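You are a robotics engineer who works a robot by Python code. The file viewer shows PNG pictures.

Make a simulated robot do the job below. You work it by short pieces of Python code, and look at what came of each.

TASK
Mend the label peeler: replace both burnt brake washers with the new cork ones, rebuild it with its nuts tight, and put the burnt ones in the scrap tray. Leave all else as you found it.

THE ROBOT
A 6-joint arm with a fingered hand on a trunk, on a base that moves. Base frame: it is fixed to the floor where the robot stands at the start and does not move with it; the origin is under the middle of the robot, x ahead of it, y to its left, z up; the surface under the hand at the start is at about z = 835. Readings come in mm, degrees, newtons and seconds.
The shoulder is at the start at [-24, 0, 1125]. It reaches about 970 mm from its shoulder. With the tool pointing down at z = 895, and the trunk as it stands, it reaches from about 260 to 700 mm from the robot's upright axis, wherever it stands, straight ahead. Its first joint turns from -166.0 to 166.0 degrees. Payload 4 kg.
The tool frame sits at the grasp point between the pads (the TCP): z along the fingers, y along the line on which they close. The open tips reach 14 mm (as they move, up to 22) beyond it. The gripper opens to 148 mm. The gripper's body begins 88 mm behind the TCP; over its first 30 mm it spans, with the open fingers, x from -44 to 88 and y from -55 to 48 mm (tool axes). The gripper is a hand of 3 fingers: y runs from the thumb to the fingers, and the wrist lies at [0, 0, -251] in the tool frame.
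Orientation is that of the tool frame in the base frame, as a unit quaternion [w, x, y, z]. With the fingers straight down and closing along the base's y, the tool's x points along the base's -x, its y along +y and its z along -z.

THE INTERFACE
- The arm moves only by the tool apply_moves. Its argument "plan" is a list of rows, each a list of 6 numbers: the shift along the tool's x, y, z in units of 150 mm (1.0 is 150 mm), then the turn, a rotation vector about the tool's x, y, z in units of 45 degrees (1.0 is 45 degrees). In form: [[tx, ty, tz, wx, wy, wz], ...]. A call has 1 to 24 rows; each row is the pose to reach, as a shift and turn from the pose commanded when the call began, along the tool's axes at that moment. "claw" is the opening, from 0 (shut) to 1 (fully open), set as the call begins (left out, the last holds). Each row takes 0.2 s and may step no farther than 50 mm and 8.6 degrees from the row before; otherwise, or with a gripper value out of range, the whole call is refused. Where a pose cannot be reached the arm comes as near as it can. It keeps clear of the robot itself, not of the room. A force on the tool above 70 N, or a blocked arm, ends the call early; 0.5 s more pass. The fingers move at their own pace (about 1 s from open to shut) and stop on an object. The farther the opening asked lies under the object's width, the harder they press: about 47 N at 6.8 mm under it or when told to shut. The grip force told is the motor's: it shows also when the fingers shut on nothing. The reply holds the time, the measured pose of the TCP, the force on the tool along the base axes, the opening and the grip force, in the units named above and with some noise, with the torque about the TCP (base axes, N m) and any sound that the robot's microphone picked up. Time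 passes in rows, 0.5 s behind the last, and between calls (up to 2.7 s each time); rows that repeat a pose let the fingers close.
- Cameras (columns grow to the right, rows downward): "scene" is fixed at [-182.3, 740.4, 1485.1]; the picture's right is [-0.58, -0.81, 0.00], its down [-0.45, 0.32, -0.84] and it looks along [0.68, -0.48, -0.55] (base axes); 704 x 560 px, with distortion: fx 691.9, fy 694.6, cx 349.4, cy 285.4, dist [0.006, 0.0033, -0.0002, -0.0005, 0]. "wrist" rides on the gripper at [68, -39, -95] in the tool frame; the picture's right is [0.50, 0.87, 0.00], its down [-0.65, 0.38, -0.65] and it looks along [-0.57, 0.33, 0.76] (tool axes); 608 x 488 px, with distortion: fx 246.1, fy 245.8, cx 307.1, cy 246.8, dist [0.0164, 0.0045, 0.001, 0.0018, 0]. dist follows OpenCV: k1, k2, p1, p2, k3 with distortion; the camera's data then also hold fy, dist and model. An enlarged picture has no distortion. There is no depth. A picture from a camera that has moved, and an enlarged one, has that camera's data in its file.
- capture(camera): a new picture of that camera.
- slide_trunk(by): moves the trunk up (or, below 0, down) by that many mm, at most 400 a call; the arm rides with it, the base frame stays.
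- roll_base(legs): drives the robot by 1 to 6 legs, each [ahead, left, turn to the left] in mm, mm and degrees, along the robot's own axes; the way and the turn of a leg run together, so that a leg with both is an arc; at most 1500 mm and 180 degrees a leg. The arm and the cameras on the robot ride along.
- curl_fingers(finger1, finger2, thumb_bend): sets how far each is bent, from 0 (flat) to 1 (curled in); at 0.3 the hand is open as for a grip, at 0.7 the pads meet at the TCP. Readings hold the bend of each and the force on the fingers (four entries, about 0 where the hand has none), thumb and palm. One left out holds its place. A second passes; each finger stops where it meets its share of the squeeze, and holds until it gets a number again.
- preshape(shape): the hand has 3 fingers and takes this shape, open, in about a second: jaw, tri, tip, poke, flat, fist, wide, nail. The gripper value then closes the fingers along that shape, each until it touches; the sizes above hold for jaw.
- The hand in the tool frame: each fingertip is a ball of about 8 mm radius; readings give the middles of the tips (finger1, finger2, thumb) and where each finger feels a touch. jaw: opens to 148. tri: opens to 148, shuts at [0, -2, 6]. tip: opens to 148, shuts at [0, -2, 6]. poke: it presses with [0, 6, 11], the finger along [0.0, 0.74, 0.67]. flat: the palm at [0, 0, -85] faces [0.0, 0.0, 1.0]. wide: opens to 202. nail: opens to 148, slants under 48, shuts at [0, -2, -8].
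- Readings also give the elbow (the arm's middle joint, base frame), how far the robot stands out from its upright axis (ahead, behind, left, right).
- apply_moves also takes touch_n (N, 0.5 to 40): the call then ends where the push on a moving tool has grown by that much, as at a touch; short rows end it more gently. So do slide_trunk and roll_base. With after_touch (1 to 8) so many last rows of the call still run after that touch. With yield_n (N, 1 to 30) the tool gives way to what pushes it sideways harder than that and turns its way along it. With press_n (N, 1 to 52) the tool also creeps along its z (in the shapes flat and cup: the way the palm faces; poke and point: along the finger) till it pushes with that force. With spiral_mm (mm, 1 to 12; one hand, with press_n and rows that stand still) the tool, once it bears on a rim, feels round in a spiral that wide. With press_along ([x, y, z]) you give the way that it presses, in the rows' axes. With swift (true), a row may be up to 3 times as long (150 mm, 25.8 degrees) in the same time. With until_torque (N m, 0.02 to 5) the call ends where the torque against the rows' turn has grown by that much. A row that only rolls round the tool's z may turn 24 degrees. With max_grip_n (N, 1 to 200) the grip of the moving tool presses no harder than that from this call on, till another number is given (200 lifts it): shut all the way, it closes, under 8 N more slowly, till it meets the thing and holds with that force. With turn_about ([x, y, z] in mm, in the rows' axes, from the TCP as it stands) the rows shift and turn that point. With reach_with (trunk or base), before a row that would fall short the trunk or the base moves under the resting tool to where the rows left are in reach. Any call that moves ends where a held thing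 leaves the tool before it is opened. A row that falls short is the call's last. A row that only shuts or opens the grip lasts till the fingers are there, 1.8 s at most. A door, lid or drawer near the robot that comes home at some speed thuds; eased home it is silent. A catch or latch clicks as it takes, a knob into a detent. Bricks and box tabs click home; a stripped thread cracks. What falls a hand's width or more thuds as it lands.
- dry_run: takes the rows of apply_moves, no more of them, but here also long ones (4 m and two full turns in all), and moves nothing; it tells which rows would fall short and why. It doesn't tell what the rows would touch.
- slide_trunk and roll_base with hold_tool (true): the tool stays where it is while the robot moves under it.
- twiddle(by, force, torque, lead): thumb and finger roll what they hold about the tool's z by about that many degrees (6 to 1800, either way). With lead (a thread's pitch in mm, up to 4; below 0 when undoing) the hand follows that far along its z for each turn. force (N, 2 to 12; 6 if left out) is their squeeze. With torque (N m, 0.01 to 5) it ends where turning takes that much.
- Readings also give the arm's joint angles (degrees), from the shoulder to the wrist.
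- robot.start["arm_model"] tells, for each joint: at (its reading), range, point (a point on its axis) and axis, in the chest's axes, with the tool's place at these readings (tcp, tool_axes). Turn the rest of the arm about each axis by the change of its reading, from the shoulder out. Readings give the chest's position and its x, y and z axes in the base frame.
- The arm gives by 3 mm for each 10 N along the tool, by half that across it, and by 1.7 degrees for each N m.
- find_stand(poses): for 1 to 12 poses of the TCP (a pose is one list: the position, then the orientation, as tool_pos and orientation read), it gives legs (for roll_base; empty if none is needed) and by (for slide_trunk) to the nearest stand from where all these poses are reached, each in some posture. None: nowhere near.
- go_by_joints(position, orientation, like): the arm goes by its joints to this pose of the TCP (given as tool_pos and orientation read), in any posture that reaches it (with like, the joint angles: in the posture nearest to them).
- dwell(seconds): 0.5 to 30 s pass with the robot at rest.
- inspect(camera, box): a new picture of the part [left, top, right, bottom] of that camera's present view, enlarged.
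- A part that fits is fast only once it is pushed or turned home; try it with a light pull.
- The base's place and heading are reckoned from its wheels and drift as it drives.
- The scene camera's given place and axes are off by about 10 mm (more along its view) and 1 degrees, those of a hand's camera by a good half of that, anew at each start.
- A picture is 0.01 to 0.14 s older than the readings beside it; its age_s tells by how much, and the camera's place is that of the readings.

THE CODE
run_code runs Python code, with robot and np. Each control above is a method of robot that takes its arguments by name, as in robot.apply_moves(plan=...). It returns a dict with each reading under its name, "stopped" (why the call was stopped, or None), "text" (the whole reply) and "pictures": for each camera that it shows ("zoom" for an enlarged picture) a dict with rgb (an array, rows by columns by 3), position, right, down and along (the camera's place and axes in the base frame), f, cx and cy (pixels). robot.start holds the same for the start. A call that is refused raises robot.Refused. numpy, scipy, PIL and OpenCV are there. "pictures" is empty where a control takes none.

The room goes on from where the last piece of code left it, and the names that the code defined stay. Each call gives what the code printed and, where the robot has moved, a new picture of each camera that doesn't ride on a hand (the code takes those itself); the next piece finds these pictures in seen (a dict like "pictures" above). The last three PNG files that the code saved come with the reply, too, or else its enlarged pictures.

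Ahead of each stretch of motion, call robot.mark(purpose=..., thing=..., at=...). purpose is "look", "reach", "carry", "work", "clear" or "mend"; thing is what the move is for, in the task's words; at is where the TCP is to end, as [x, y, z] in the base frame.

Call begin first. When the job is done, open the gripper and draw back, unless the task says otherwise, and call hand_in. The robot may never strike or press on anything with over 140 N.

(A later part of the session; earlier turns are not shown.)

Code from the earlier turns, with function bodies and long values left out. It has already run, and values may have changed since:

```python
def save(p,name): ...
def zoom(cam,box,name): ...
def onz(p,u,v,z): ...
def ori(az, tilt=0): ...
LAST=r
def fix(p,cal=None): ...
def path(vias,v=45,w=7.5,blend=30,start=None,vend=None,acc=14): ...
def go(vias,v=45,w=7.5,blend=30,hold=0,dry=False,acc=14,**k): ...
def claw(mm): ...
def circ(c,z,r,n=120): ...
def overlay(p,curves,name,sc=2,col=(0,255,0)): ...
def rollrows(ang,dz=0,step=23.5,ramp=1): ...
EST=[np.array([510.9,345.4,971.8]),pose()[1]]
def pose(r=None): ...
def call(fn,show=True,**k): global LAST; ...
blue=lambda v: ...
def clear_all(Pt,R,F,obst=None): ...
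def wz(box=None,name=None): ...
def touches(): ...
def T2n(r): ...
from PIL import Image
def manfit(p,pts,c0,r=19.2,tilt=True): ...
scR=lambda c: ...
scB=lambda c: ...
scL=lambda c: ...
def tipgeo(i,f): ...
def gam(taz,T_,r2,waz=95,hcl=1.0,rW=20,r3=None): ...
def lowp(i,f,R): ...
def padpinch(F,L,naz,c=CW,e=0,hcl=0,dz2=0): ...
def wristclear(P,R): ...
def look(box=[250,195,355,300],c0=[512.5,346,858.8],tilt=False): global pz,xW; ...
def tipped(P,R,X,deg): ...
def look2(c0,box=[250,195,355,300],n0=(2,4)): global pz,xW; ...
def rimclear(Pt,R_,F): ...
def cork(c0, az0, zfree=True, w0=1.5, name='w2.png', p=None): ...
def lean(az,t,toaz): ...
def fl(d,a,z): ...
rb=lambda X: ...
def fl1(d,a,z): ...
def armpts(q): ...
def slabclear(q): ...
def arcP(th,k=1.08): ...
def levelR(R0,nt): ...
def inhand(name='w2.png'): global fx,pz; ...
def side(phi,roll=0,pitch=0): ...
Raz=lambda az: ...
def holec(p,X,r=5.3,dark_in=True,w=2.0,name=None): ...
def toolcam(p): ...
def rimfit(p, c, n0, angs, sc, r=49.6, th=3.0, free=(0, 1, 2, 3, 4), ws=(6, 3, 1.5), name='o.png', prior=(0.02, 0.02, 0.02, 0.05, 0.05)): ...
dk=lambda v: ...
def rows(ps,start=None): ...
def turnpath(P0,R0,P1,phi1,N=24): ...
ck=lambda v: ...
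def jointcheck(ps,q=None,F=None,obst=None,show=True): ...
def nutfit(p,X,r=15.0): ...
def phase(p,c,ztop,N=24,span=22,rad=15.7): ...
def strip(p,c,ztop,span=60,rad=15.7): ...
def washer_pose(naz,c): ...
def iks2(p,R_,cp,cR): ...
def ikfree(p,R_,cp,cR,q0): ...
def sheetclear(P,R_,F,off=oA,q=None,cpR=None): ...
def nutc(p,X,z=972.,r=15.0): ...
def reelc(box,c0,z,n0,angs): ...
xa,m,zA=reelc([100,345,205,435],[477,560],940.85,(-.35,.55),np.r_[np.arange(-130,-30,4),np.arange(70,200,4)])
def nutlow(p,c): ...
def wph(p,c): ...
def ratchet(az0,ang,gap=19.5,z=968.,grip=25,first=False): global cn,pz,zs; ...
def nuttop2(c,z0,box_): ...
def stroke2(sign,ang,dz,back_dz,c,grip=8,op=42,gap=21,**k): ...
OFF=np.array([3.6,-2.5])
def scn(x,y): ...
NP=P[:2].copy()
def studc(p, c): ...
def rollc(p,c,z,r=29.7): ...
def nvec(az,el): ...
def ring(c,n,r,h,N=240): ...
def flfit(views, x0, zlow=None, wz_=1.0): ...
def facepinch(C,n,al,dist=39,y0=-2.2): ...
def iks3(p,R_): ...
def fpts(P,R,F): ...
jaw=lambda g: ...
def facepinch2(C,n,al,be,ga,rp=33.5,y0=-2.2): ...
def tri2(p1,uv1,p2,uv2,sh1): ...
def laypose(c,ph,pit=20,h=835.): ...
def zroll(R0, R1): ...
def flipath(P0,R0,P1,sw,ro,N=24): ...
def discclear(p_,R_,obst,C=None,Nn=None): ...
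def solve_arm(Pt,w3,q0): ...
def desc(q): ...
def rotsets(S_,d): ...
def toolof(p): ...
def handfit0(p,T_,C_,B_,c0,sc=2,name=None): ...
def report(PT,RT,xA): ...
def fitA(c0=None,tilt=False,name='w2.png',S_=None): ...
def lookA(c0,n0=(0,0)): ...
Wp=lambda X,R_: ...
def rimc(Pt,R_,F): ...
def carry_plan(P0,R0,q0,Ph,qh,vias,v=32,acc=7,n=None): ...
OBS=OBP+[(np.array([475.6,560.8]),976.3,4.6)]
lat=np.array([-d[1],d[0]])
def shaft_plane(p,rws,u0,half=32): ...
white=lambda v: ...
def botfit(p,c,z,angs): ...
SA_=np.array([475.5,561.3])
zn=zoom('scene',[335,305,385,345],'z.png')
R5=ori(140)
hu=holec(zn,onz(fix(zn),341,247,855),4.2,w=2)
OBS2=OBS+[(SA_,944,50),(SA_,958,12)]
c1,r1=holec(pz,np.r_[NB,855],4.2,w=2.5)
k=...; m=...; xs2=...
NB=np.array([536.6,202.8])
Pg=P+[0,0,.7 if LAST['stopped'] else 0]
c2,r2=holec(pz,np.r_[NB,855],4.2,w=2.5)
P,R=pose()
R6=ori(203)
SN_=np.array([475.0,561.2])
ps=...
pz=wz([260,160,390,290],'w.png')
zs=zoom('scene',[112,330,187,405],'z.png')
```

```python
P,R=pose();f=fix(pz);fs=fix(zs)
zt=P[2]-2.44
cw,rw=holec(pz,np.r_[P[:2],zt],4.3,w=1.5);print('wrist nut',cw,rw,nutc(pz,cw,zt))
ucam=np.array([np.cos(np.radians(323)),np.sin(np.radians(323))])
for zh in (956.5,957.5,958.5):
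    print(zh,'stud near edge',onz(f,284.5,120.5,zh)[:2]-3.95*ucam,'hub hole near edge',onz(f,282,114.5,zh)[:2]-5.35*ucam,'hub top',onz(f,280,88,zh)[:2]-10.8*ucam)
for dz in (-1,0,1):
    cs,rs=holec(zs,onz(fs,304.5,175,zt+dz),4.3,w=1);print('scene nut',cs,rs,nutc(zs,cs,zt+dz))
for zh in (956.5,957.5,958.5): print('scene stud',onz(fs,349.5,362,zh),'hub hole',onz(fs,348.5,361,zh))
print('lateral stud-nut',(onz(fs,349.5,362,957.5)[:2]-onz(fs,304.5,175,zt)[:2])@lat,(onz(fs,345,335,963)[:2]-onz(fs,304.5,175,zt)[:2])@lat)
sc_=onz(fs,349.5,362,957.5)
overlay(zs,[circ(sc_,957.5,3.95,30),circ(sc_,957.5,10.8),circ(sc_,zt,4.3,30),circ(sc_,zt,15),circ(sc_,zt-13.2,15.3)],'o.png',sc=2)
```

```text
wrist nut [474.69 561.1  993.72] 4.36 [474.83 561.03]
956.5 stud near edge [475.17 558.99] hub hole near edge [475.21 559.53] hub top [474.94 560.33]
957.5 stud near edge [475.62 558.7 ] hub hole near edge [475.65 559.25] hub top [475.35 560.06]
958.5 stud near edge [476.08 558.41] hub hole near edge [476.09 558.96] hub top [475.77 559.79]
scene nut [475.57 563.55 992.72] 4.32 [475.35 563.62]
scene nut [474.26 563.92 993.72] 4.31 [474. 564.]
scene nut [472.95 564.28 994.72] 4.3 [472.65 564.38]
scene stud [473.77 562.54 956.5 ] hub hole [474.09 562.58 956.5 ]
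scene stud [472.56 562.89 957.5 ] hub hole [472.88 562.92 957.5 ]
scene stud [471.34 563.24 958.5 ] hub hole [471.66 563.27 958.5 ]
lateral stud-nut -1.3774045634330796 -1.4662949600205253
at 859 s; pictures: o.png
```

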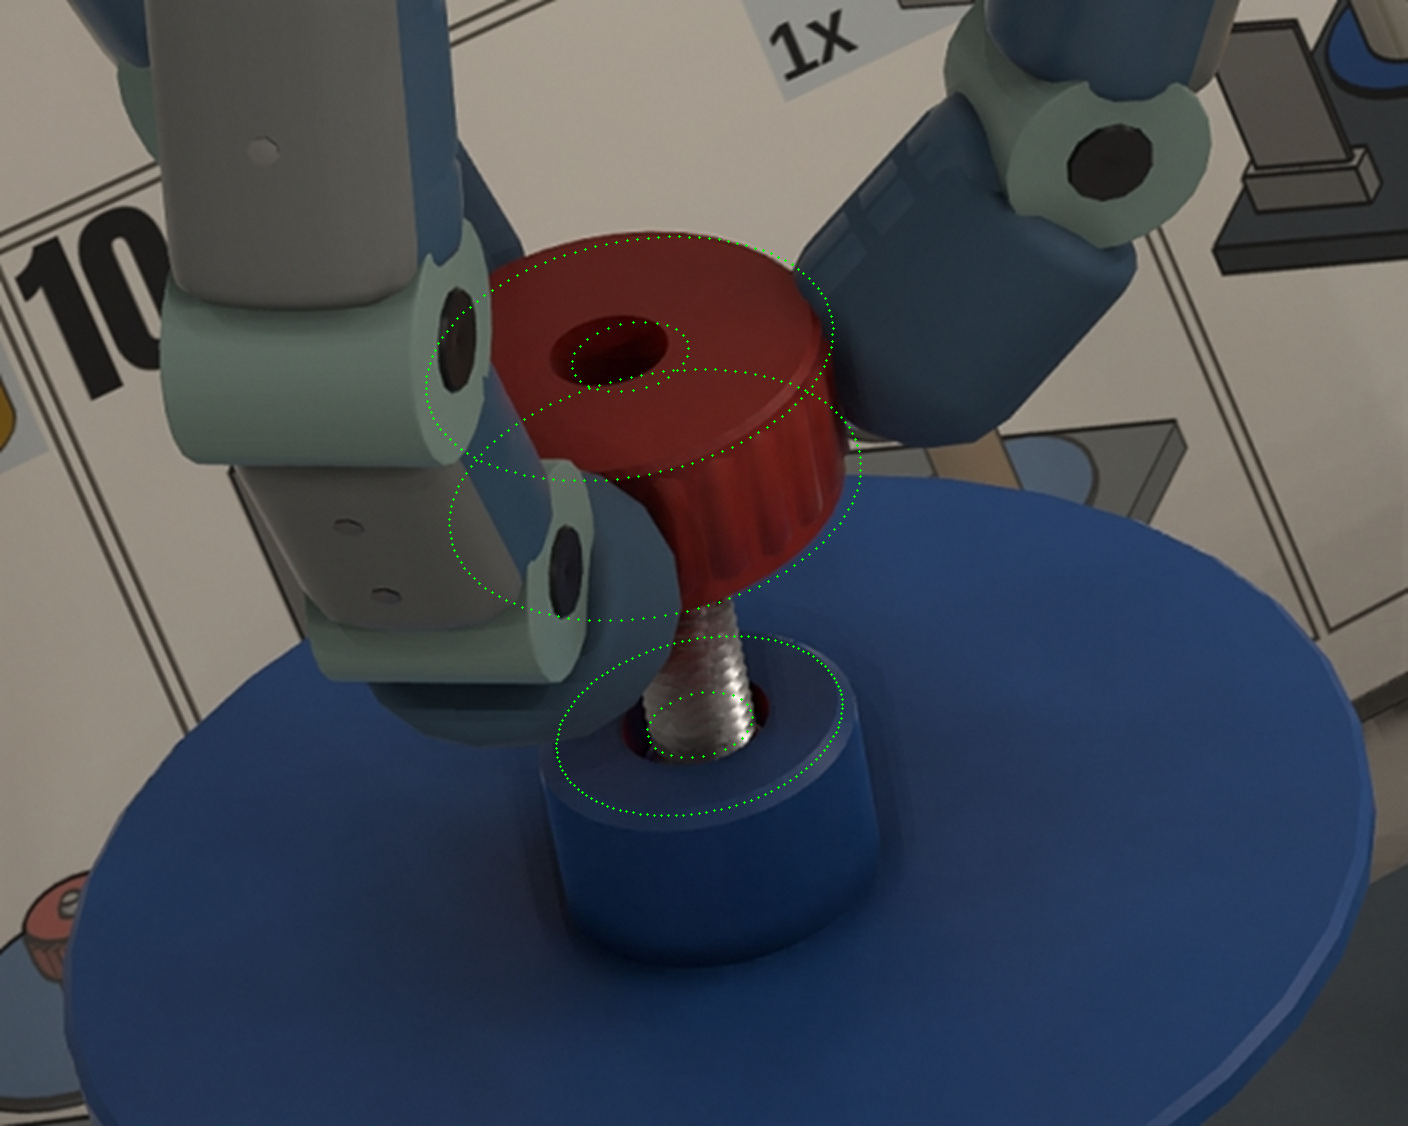

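```python
P,R=pose();T_=P[:2]+[.1,-1.5]
hs=np.r_[.3,1.2,2.6,4,5.5,7,9,11.5,13.5,15,16.5,18,19.5,21]
r=call('apply_moves',plan=rows([(np.r_[T_,P[2]-h],R6) for h in hs]),touch_n=3)
pz=wz([260,160,390,290],'w.png')
zs=zoom('scene',[112,335,187,410],'z.png')
```

```text
t 862.4 pos [474.3 558.7 979.5] az -156.9 z [    3.     5. -1000.] F [-0.9, 0.3, 1.6] T [0.03, -0.06, -0.03] gap 30.4 grip 7.8 stop stopped in row 14: the force on the tool changed by as much as was asked; the commanded po
   tips [[17.8, 10.5, 5.1], [-18.0, 9.9, 3.5], [-0.5, -20.8, 5.1]] bend [0.64, 0.64, 0.62] ff [6.8, 6.8, 0.0, 0.0, 6.3, 0.0] q [-28.9, 36.5, 0.0, 76.7, -4.1, 59.9, -164.3]
   >> touch: [[13.0, 7.2, 4.8], [-12.1, 6.6, 4.5], [-0.7, -14.8, 5.0]]
   est [474.3 558.7 979.5] innov None
at 862 s; pictures: scene, w.png, z.png
```

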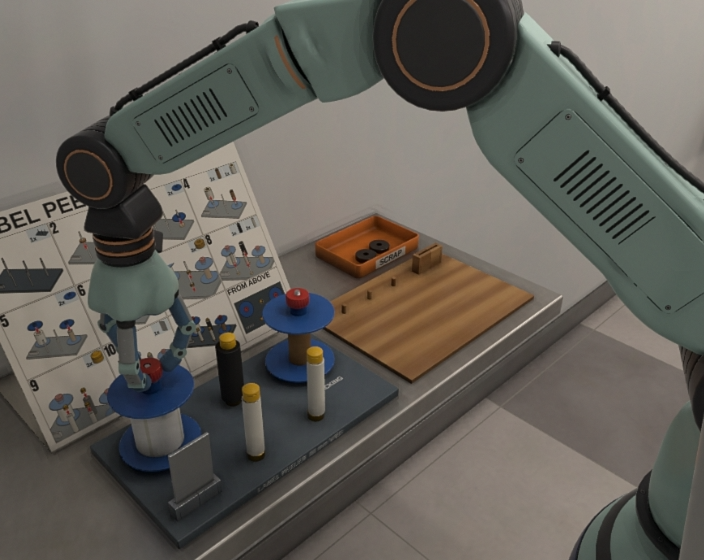

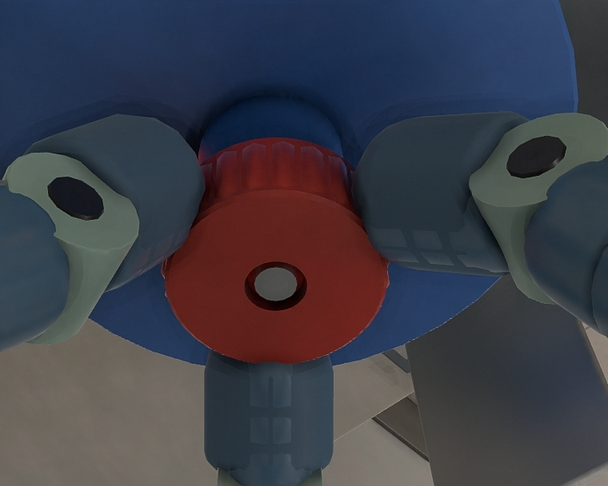

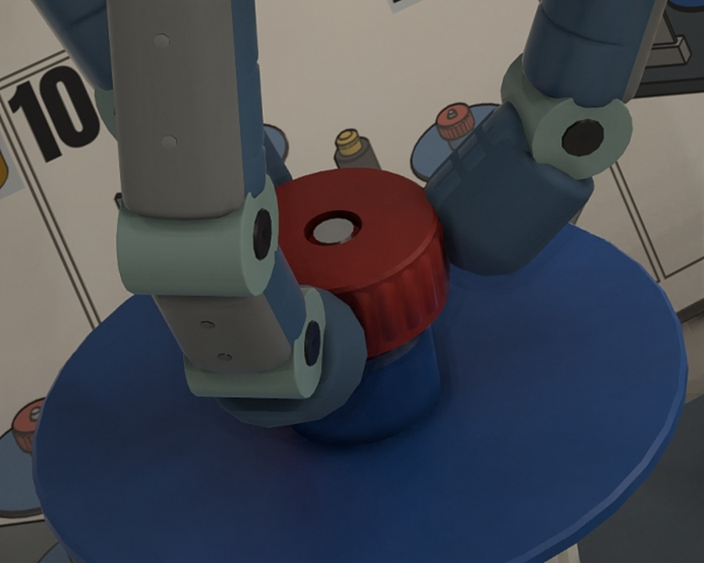

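```python
robot.mark(purpose='work',thing='nut of the label reel',at=[474.8,559.5,974.])
P,R=pose();d=R.T@np.array([.3,.6,0])/150
pl=[[float(d[0]),float(d[1]),.6/150,0,0,0]]+[[float(d[0]),float(d[1]),w[2]+.8/150]+w[3:] for w in rollrows(330,dz=1.6)]
print(len(pl))
r=call('apply_moves',plan=pl+[pl[-1]],until_torque=.25)
print([l for l in r['text'].split('\n') if 'sound' in l])
pz=wz([260,160,390,290],'w.png')
BX=[118,345,182,400];XAs=np.array([472.0,563.0])
z,pp=nuttop2(XAs,975.5,BX);print('nut top',z);save(pp,'z.png')
```

```text
17
t 866.1 pos [476.  560.1 977.7] az -127.4 z [    1.     4. -1000.] F [0.4, 0.5, 1.8] T [-0.02, 0.02, 0.02] gap 30.5 grip 8.1 stop 
   tips [[17.8, 10.5, 5.1], [-18.0, 9.9, 3.5], [-0.5, -20.8, 5.1]] bend [0.64, 0.64, 0.62] ff [6.0, 6.7, 0.0, 0.0, 6.8, 0.0] q [-28.9, 36.7, 0.0, 76.6, -4.3, 59.8, 166.3]
   >> touch: [[13.0, 6.9, 5.2], [-12.4, 6.7, 4.2], [0.2, -15.2, 5.4]]
   est [475.58 559.86 977.52] innov [1.39 0.79 0.6 ]
[]
nut top 975.62
at 866 s; pictures: scene, w.png, z.png
```

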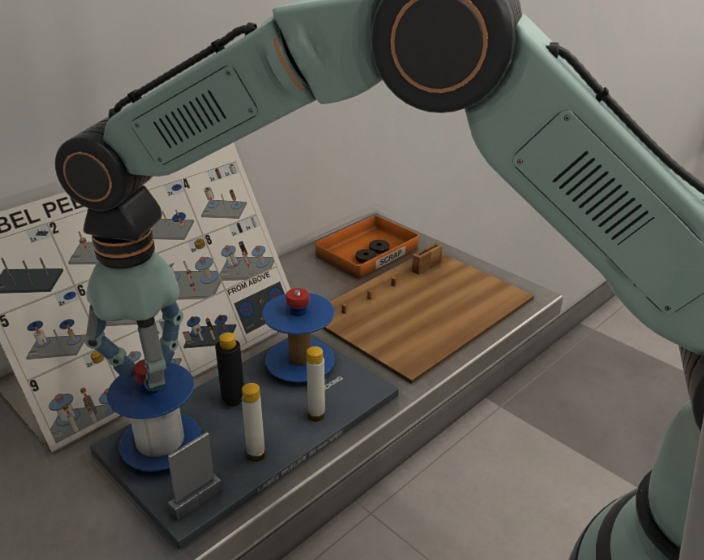

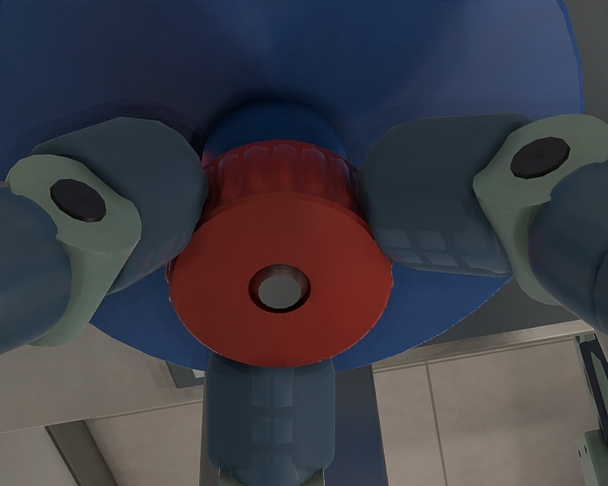

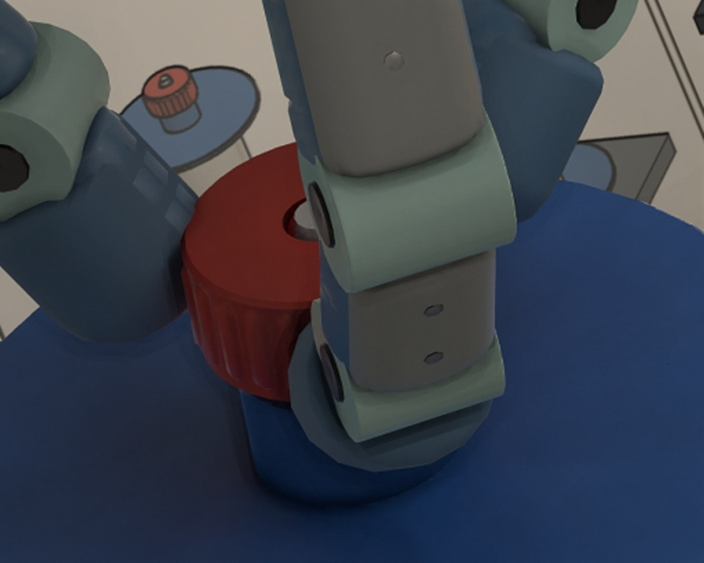

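```python
CN=(475.4,559.8)
for i in range(3):
    r=stroke2(1,330,1.15,2.0 if i==0 else 0,CN,until_torque=.15)
    z,pp=nuttop2(XAs,974.5-1.15*i,BX);print(i,'nut top',z)
    if r['stopped'] or abs(z-(974.47-1.146*i))>.7: break
save(pp,'z.png');pz=wz([260,160,390,290],'w.png')
```

```text
t 870.5 875.1 pos [474.1, 560.2, 972.2] est [474.52 560.17 972.79] F [-0.4, 0.0, 0.3] T [0.02, 0.0, 0.03] gap 28.6 tips [[17.9, 10.3, 5.2], [-18.9, 10.1, 5.1], [0.1, -20.8, 5.6]] ff [5.0, 5.3, 0.1, 0.0, 5.3, 0.1] j 166.3 None []
0 nut top 974.46
t 879.6 883.4 pos [477.8, 560.6, 971.4] est [475.4  559.8  971.61] F [0.8, 2.9, -0.9] T [0.03, -0.02, 0.05] gap 29.4 tips [[17.4, 9.7, 4.3], [-19.9, 11.7, 5.7], [0.2, -20.6, 5.4]] ff [6.5, 7.2, 0.0, 0.0, 5.3, 0.0] j 166.2 None []
1 nut top 973.51
t 887.9 891.7 pos [475.1, 560.7, 970.7] est [475.28 560.16 970.93] F [0.0, 0.4, 1.5] T [0.0, 0.0, 0.01] gap 28.5 tips [[18.4, 11.4, 4.5], [-18.4, 11.1, 5.2], [1.1, -20.0, 5.4]] ff [5.8, 6.2, 0.0, 0.1, 5.7, 0.1] j 166.3 None []
2 nut top 972.5
at 892 s; pictures: scene, z.png, w.png
```

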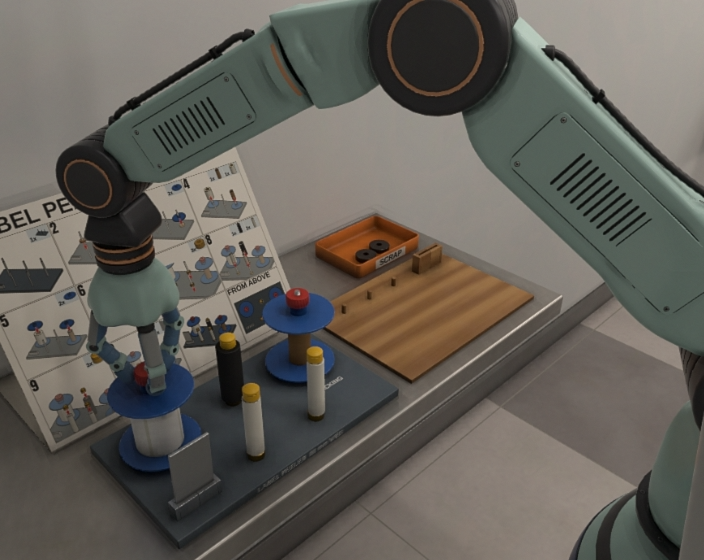

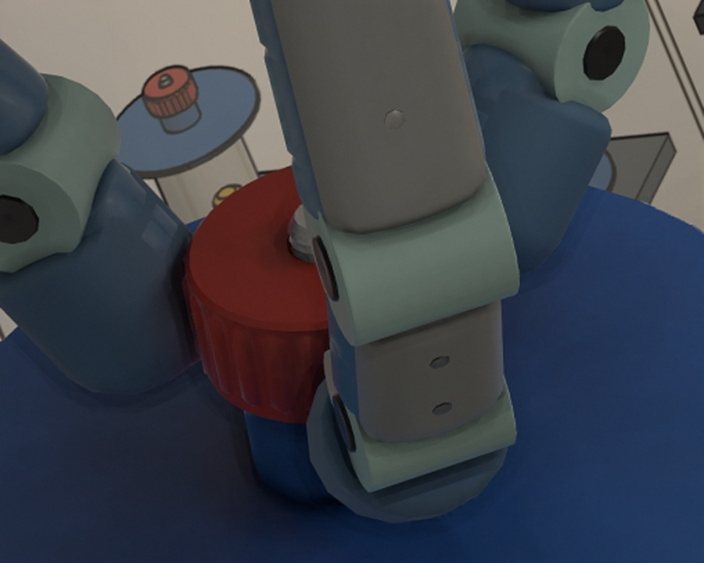

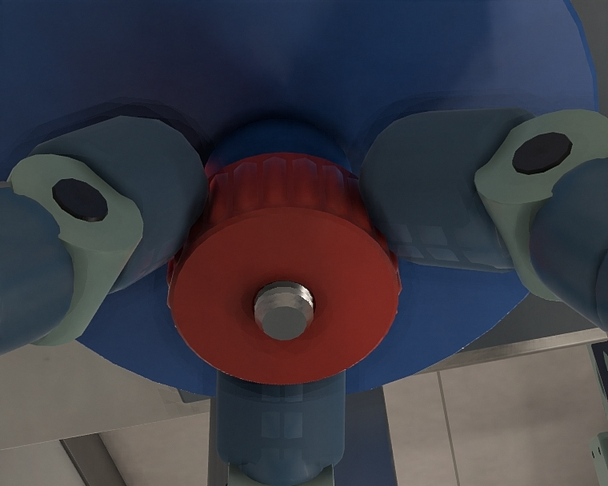

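```python
c=np.array([475.4,560.1])
r1=call('apply_moves',show=False,plan=[[0]*6]+rollrows(-330,dz=-.8),claw=claw(42))
P,R=pose();d=R.T@np.r_[c-P[:2],0]/150;print(P)
pl=[[float(d[0]),float(d[1]),0,0,0,0]]*2+[[float(d[0]),float(d[1])]+w[2:] for w in rollrows(320,dz=1.1,step=16.5)]
print(len(pl))
r=call('apply_moves',plan=pl,claw=claw(21),max_grip_n=22,until_torque=.25)
print(r['stopped'],[l for l in r['text'].split('\n') if 'sound' in l])
z,pp=nuttop2(XAs,972,BX);print('nut top',z);save(pp,'z.png');pz=wz([260,160,390,290],'w.png')
```

```text
[474.97 560.3  971.68]
23
t 902.1 pos [474.4 560.1 969.7] az -101.5 z [   -0.    -4. -1000.] F [0.3, -1.4, -0.7] T [-0.01, 0.0, 0.17] gap 32.7 grip 22.3 stop stopped in row 22: the torque grew by the amount asked; the commanded pose is now the meas
   tips [[18.5, 9.5, 3.8], [-17.1, 10.7, 3.6], [0.2, -20.3, 3.4]] bend [0.64, 0.64, 0.61] ff [18.2, 18.0, 0.1, 0.0, 16.1, 0.1] q [-29.0, 37.4, 0.0, 76.8, -4.6, 59.3, 140.6]
   >> touch: [[13.6, 8.0, 3.5], [-12.4, 8.1, 3.7], [0.8, -14.7, 4.0]]
   est [474.4 560.1 969.7] innov None
stopped in row 22: the torque grew by the amount asked; the commanded pose is now the measured one []
nut top 971.82
at 902 s; pictures: scene, z.png, w.png
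```

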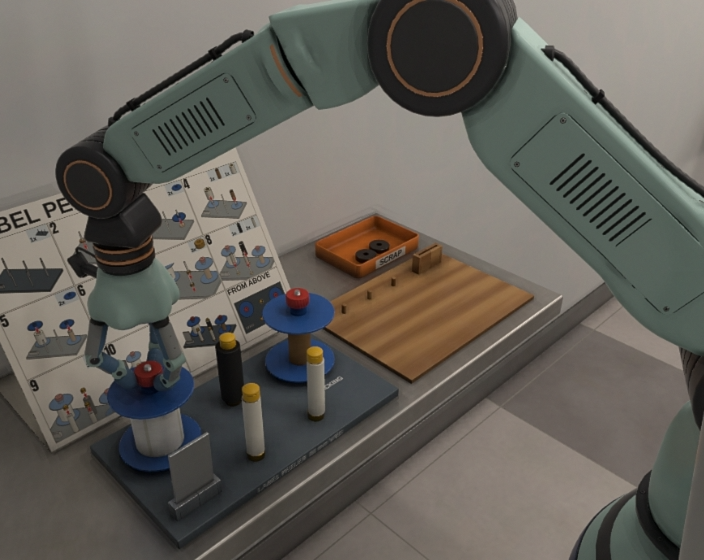

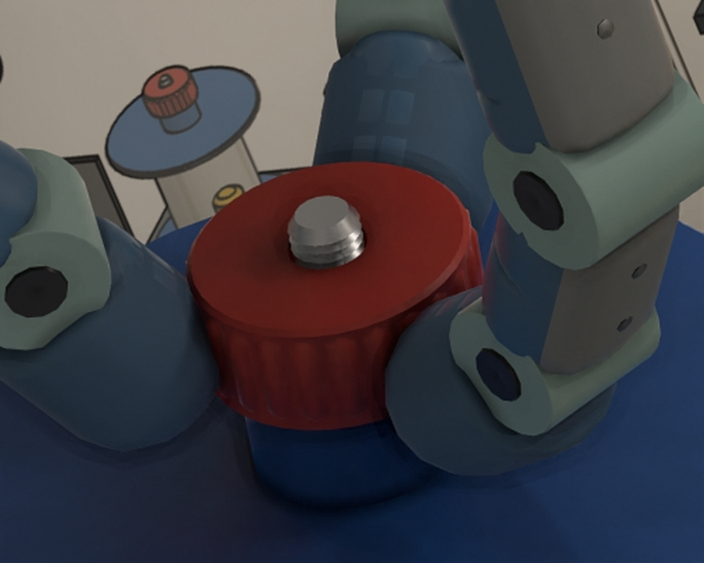

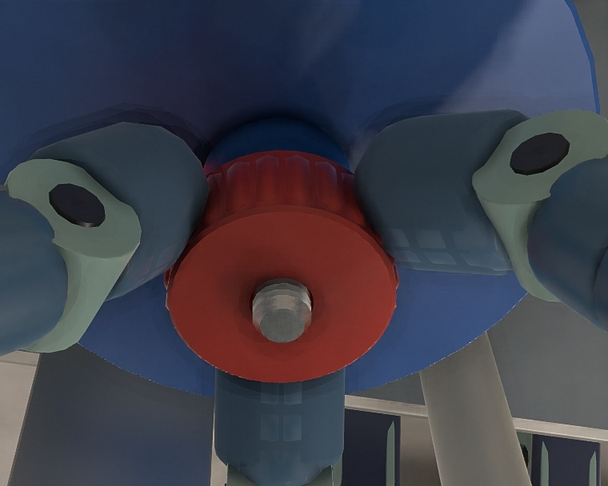

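```python
ppa=pp
P,R=pose();d=R.T@np.array([.3,-.2,0])/150
pl=[[float(d[0]),float(d[1]),0,0,0,a/45] for a in list(np.arange(3,27.1,3))+[29.5,29.5,29.5]]
r=call('apply_moves',plan=pl,until_torque=.36)
print(r['text'])
z,pp=nuttop2(XAs,972,BX);print('nut top',z,nuttop2(xa,972,BX)[0]);save(pp,'z.png');pz=wz([260,160,390,290],'w.png')
Image.fromarray(np.vstack([strip(ppa,XAs,971.8),strip(pp,XAs,971.8)])).save('a.png')
```

```text
t 905.7 pos [474.4 560.2 969.6] az -130.3 z [    0.    -4. -1000.] F [0.6, 0.4, 0.7] T [-0.04, -0.01, 0.37] gap 32.6 grip 22.3 stop 
   tips [[18.5, 9.5, 3.8], [-17.4, 10.4, 3.7], [0.2, -20.3, 3.4]] bend [0.64, 0.64, 0.61] ff [19.3, 20.2, 0.0, 0.1, 18.5, 0.0] q [-29.0, 37.4, 0.0, 76.7, -4.6, 59.3, 169.5]
   >> mean force: [0.17, -0.22, 0.33]
   >> touch: [[13.4, 8.1, 4.4], [-13.4, 7.3, 4.0], [1.0, -14.6, 4.5]]
   est [474.58 560.02 969.66] innov [-0.3  0.3 -0.1]
clock: 905.7
tool_pos: [474.4, 560.2, 969.6]
orientation: [0.002, 0.939, -0.345, 0.001]
contact_force: [0.6, 0.4, 0.7]
mean force: [0.17, -0.22, 0.33]
torque: [-0.04, -0.01, 0.37]
finger_gap: 32.6
finger_force: 22.3
shape: jaw
bend: [0.64, 0.64, 0.61]
finger forces: [19.3, 20.2, 0.0, 0.1, 18.5, 0.0]
fingertips: [[18.5, 9.5, 3.8], [-17.4, 10.4, 3.7], [0.2, -20.3, 3.4]]
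touch: [[13.4, 8.1, 4.4], [-13.4, 7.3, 4.0], [1.0, -14.6, 4.5]]
joint angles: [-29.0, 37.4, 0.0, 76.7, -4.6, 59.3, 169.5]
elbow: [228.1, 364.4, 1366.9]
joints allow a turn about the tool's z of: [0.0, -340.0]
trunk travel left (down, up): [-273.0, 44.0]
robot x, y, heading: [15.8, 210.7, 8.3]
stands out: [612.0, 279.0, 341.0, 260.0]
chest position: [-42.5, 199.1, 1126.4]
chest axes: [[0.9812, 0.1384, -0.1343], [-0.1397, 0.9902, 0.0], [0.133, 0.0187, 0.9909]]
nut top 971.9 971.78
at 906 s; pictures: scene, z.png, w.png, a.png
```

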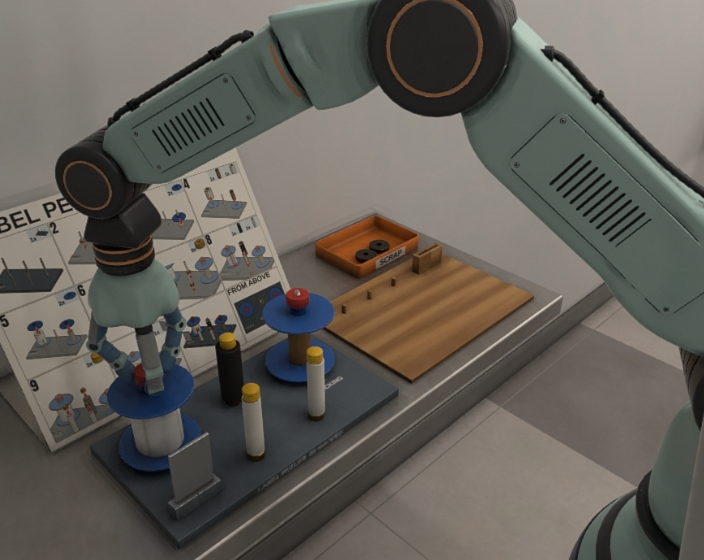

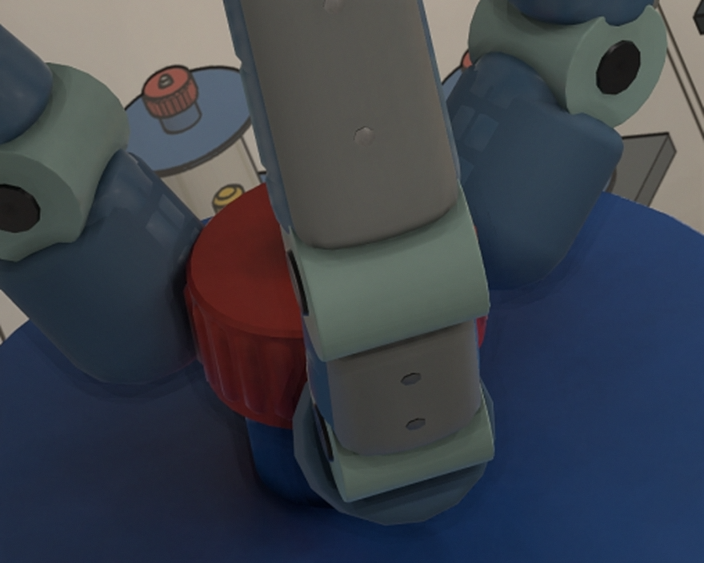

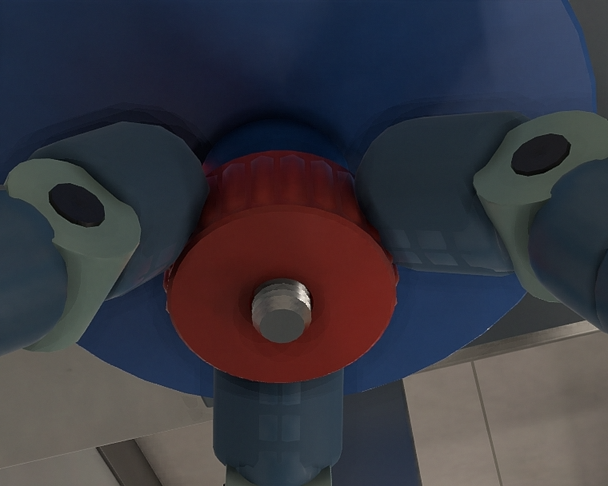

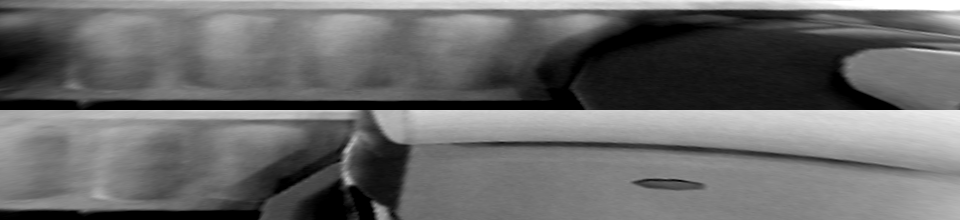

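```python
pl=[[0,0,0,0,0,a/45] for a in (-2.5,-5,-7,-12,-20,-28,-35,-40,-42)]
r=call('apply_moves',plan=pl,claw=claw(21),max_grip_n=2,until_torque=.55)
print(r['stopped'])
z,pp2=nuttop2(XAs,972,BX);print('nut top',z);save(pp2,'z.png');pz=wz([260,160,390,290],'w.png')
Image.fromarray(np.vstack([strip(ppa,XAs,971.8),strip(pp,XAs,971.8),strip(pp2,XAs,971.8)])).save('a.png')
```

```text
t 908.0 pos [474.4 560.  969.9] az -91.5 z [    2.    -6. -1000.] F [-0.6, -1.9, -0.9] T [0.0, 0.01, -0.02] gap 34.4 grip 2.2 stop stopped in row 9: the held thing left the tool; the commanded pose is now the measured one
   tips [[18.9, 11.7, 5.2], [-18.6, 11.4, 4.9], [-0.2, -22.5, 4.6]] bend [0.63, 0.63, 0.6] ff [0.8, 0.7, 0.1, 0.1, 0.1, 0.0] q [-29.1, 37.3, 0.0, 76.9, -4.8, 59.1, 130.9]
   >> touch: [[12.9, 8.0, 4.7], [-12.8, 7.4, 5.7], -]
   est [474.4 560.  969.9] innov None
stopped in row 9: the held thing left the tool; the commanded pose is now the measured one
nut top 971.78
at 909 s; pictures: scene, z.png, w.png, a.png
```

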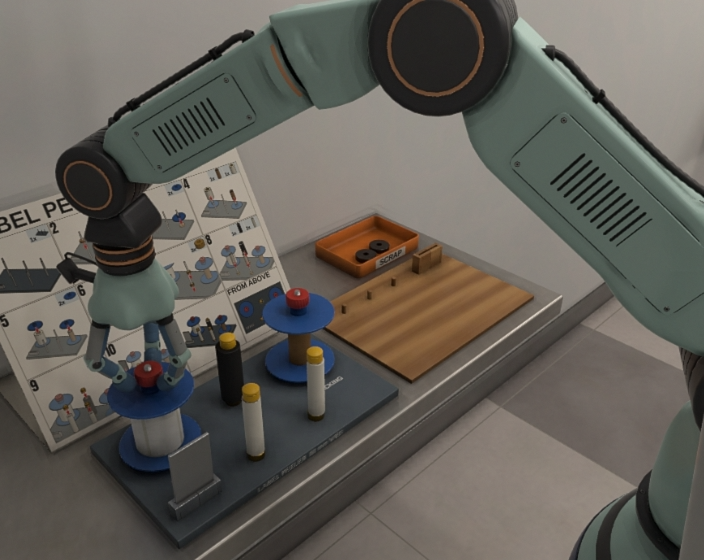

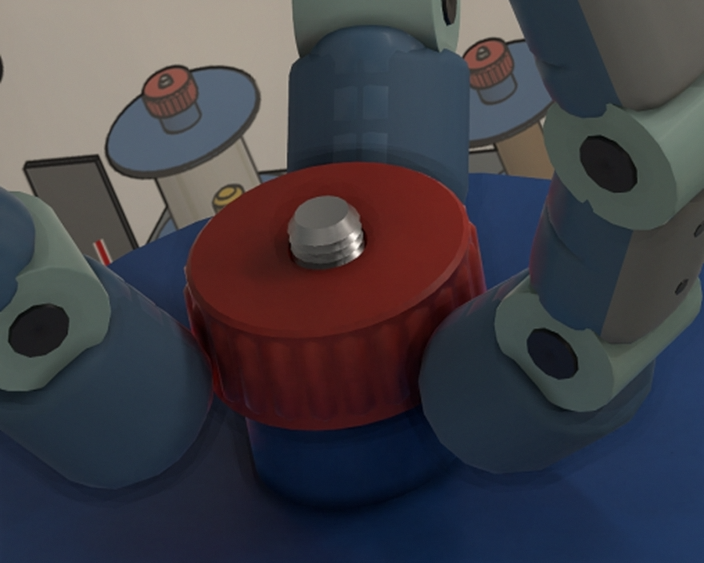

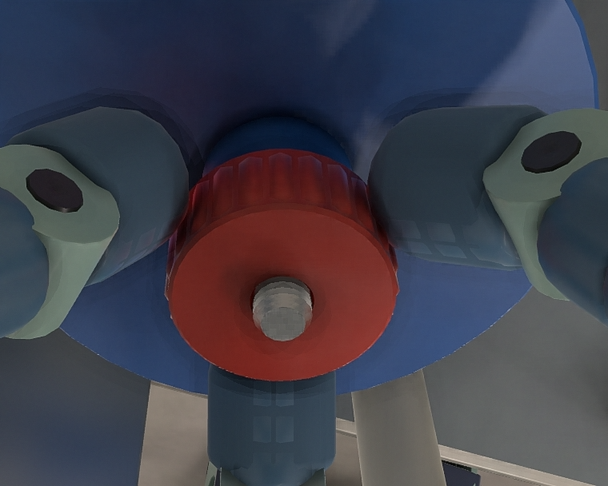

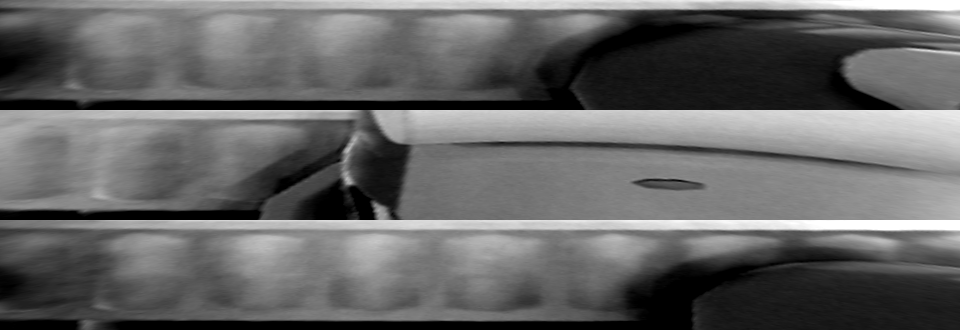

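```python
P,R=pose();d=R.T@np.array([0,-.2,0])/150
r=call('apply_moves',plan=[[float(d[0]),float(d[1]),0,0,0,0]]*3,claw=claw(21),max_grip_n=22)
rt=[np.hypot(*t[:2]) for t in r['fingertips']];print(rt)
if min(rt)>19 and np.linalg.norm(r['mean force'])<6:
    r=call('apply_moves',plan=[[0,0,0,0,0,a/45] for a in list(np.arange(3,36.1,3))+[36,36]],until_torque=.47)
    print(r['stopped'],[l for l in r['text'].split('\n') if 'sound' in l])
z,pp3=nuttop2(XAs,972,BX);print('nut top',z);save(pp3,'z.png');pz=wz([260,160,390,290],'w.png')
Image.fromarray(np.vstack([strip(pp2,XAs,971.8),strip(pp3,XAs,971.8)])).save('a.png')
```

```text
t 911.6 pos [474.3 559.8 969.2] az -91.5 z [    2.    -6. -1000.] F [0.5, -1.6, 0.3] T [0.0, -0.01, 0.04] gap 30.5 grip 22.2 stop 
   tips [[17.1, 10.1, 4.8], [-16.5, 8.9, 3.5], [-0.3, -19.6, 4.3]] bend [0.64, 0.64, 0.62] ff [17.4, 17.2, 0.0, 0.1, 16.4, 0.0] q [-29.1, 37.3, 0.0, 77.0, -4.8, 59.1, 130.9]
   >> mean force: [-0.25, -1.12, -0.1]
   >> touch: [[13.8, 7.6, 5.1], [-13.6, 6.7, 4.2], [-0.2, -15.1, 3.7]]
   est [474.36 559.8  969.62] innov [-0.1 -0.  -0.7]
[np.float64(19.8600100704909), np.float64(18.74726646740799), np.float64(19.60229578391266)]
nut top 971.8
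at 912 s; pictures: scene, z.png, w.png, a.png
```

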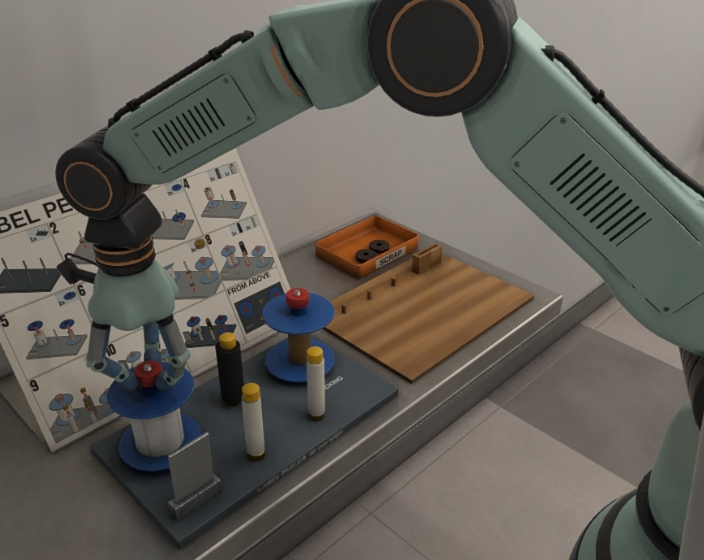

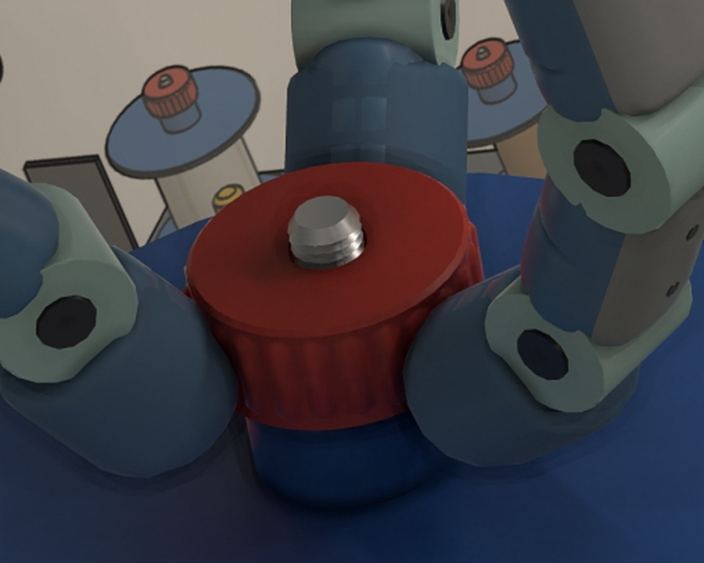

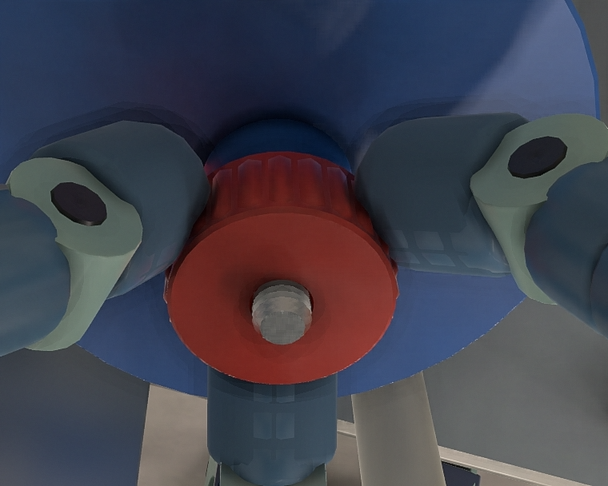

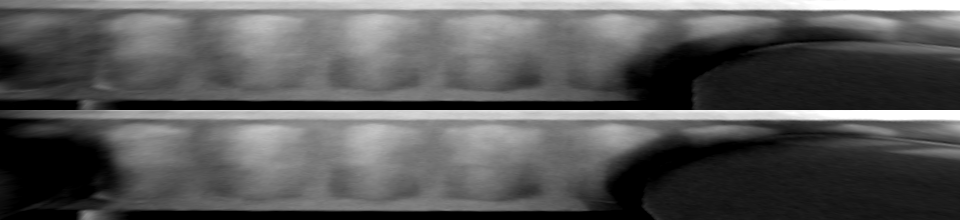

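```python
r=call('apply_moves',plan=[[0,0,0,0,0,a/45] for a in list(np.arange(3,33.1,3))+[34,34,34]],until_torque=.5)
print(r['stopped'],[l for l in r['text'].split('\n') if 'sound' in l])
z,pp4=nuttop2(XAs,972,BX);print('nut top',z);save(pp4,'z.png');pz=wz([260,160,390,290],'w.png')
Image.fromarray(np.vstack([strip(pp3,XAs,971.8),strip(pp4,XAs,971.8)])).save('a.png')
```

```text
t 915.7 pos [473.1 563.  969.8] az -125.2 z [    4.    -1. -1000.] F [-5.7, 6.6, 0.0] T [-0.02, 0.0, 0.12] gap 23.8 grip 21.8 stop 
   tips [[0.1, 21.6, 0.6], [-12.8, -11.2, -2.2], [-0.6, -19.3, 4.5]] bend [0.71, 0.73, 0.63] ff [19.7, 16.7, 0.0, 0.1, 16.4, 0.0] q [-29.2, 37.2, 0.0, 76.9, -4.5, 59.1, 164.4]
   >> mean force: [-4.69, 6.44, 0.22]
   >> touch: [[0.5, 16.2, -0.5], [-8.2, -8.8, -2.1], [-0.7, -14.9, 5.2]]
   est [474.36 559.8  969.62] innov [-1.26  3.2   0.18]
None []
nut top 971.18
at 916 s; pictures: scene, z.png, w.png, a.png
```

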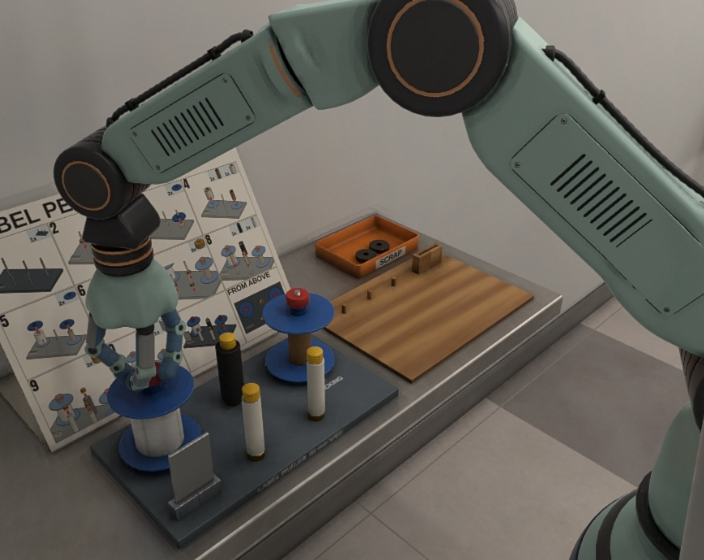

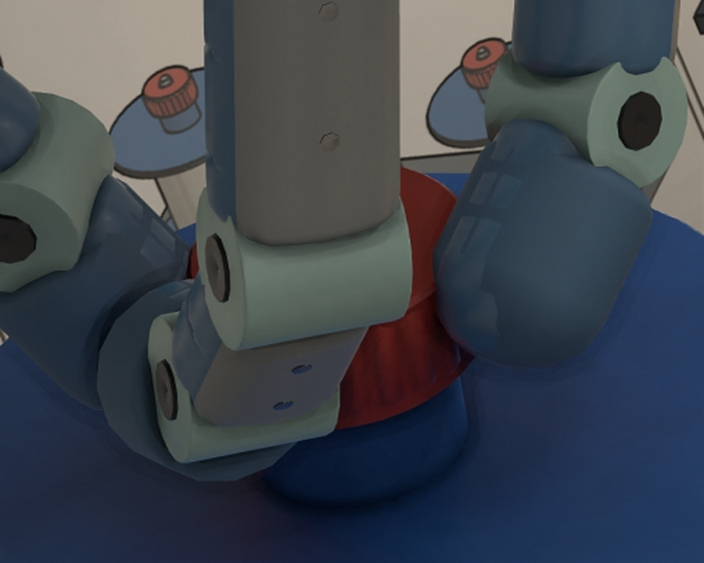

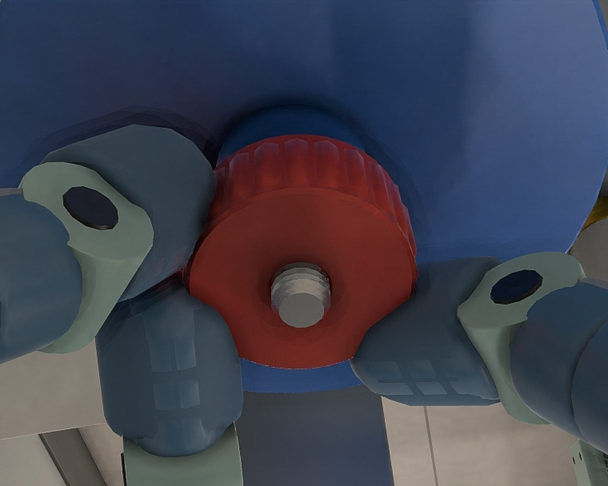

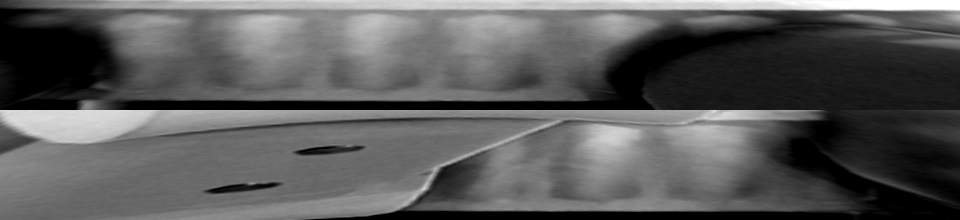

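```python
robot.mark(purpose='clear',thing='nut of the label reel',at=[474.4,559.8,1040.])
r=call('apply_moves',plan=[[0]*6]*4,claw=claw(62))
z,pp5=nuttop2(XAs,972,BX);print('nut top',z,nuttop2(xa,972,BX)[0]);save(pp5,'z.png');pz=wz([260,160,390,290],'w.png')
Image.fromarray(np.vstack([strip(ppa,XAs,971.8),strip(pp2,XAs,971.8),strip(pp5,XAs,971.8)])).save('a.png')
```

```text
t 919.5 pos [473.4 564.4 970.5] az -125.2 z [    4.    -1. -1000.] F [0.6, 0.4, -0.1] T [-0.05, 0.01, -0.01] gap 60.8 grip 0.1 stop 
   tips [[34.9, 19.2, 5.9], [-32.9, 19.0, 5.2], [-0.8, -39.3, 5.9]] bend [0.53, 0.54, 0.54] ff [0.0, 0.0, 0.1, 0.0, 0.0, 0.0] q [-29.4, 37.3, 0.0, 76.8, -4.6, 59.1, 164.6]
   >> mean force: [-3.62, 5.51, 0.66]
   est [474.36 559.8  969.62] innov [-0.96  4.6   0.88]
nut top 971.3 972.54
at 920 s; pictures: scene, z.png, w.png, a.png
```

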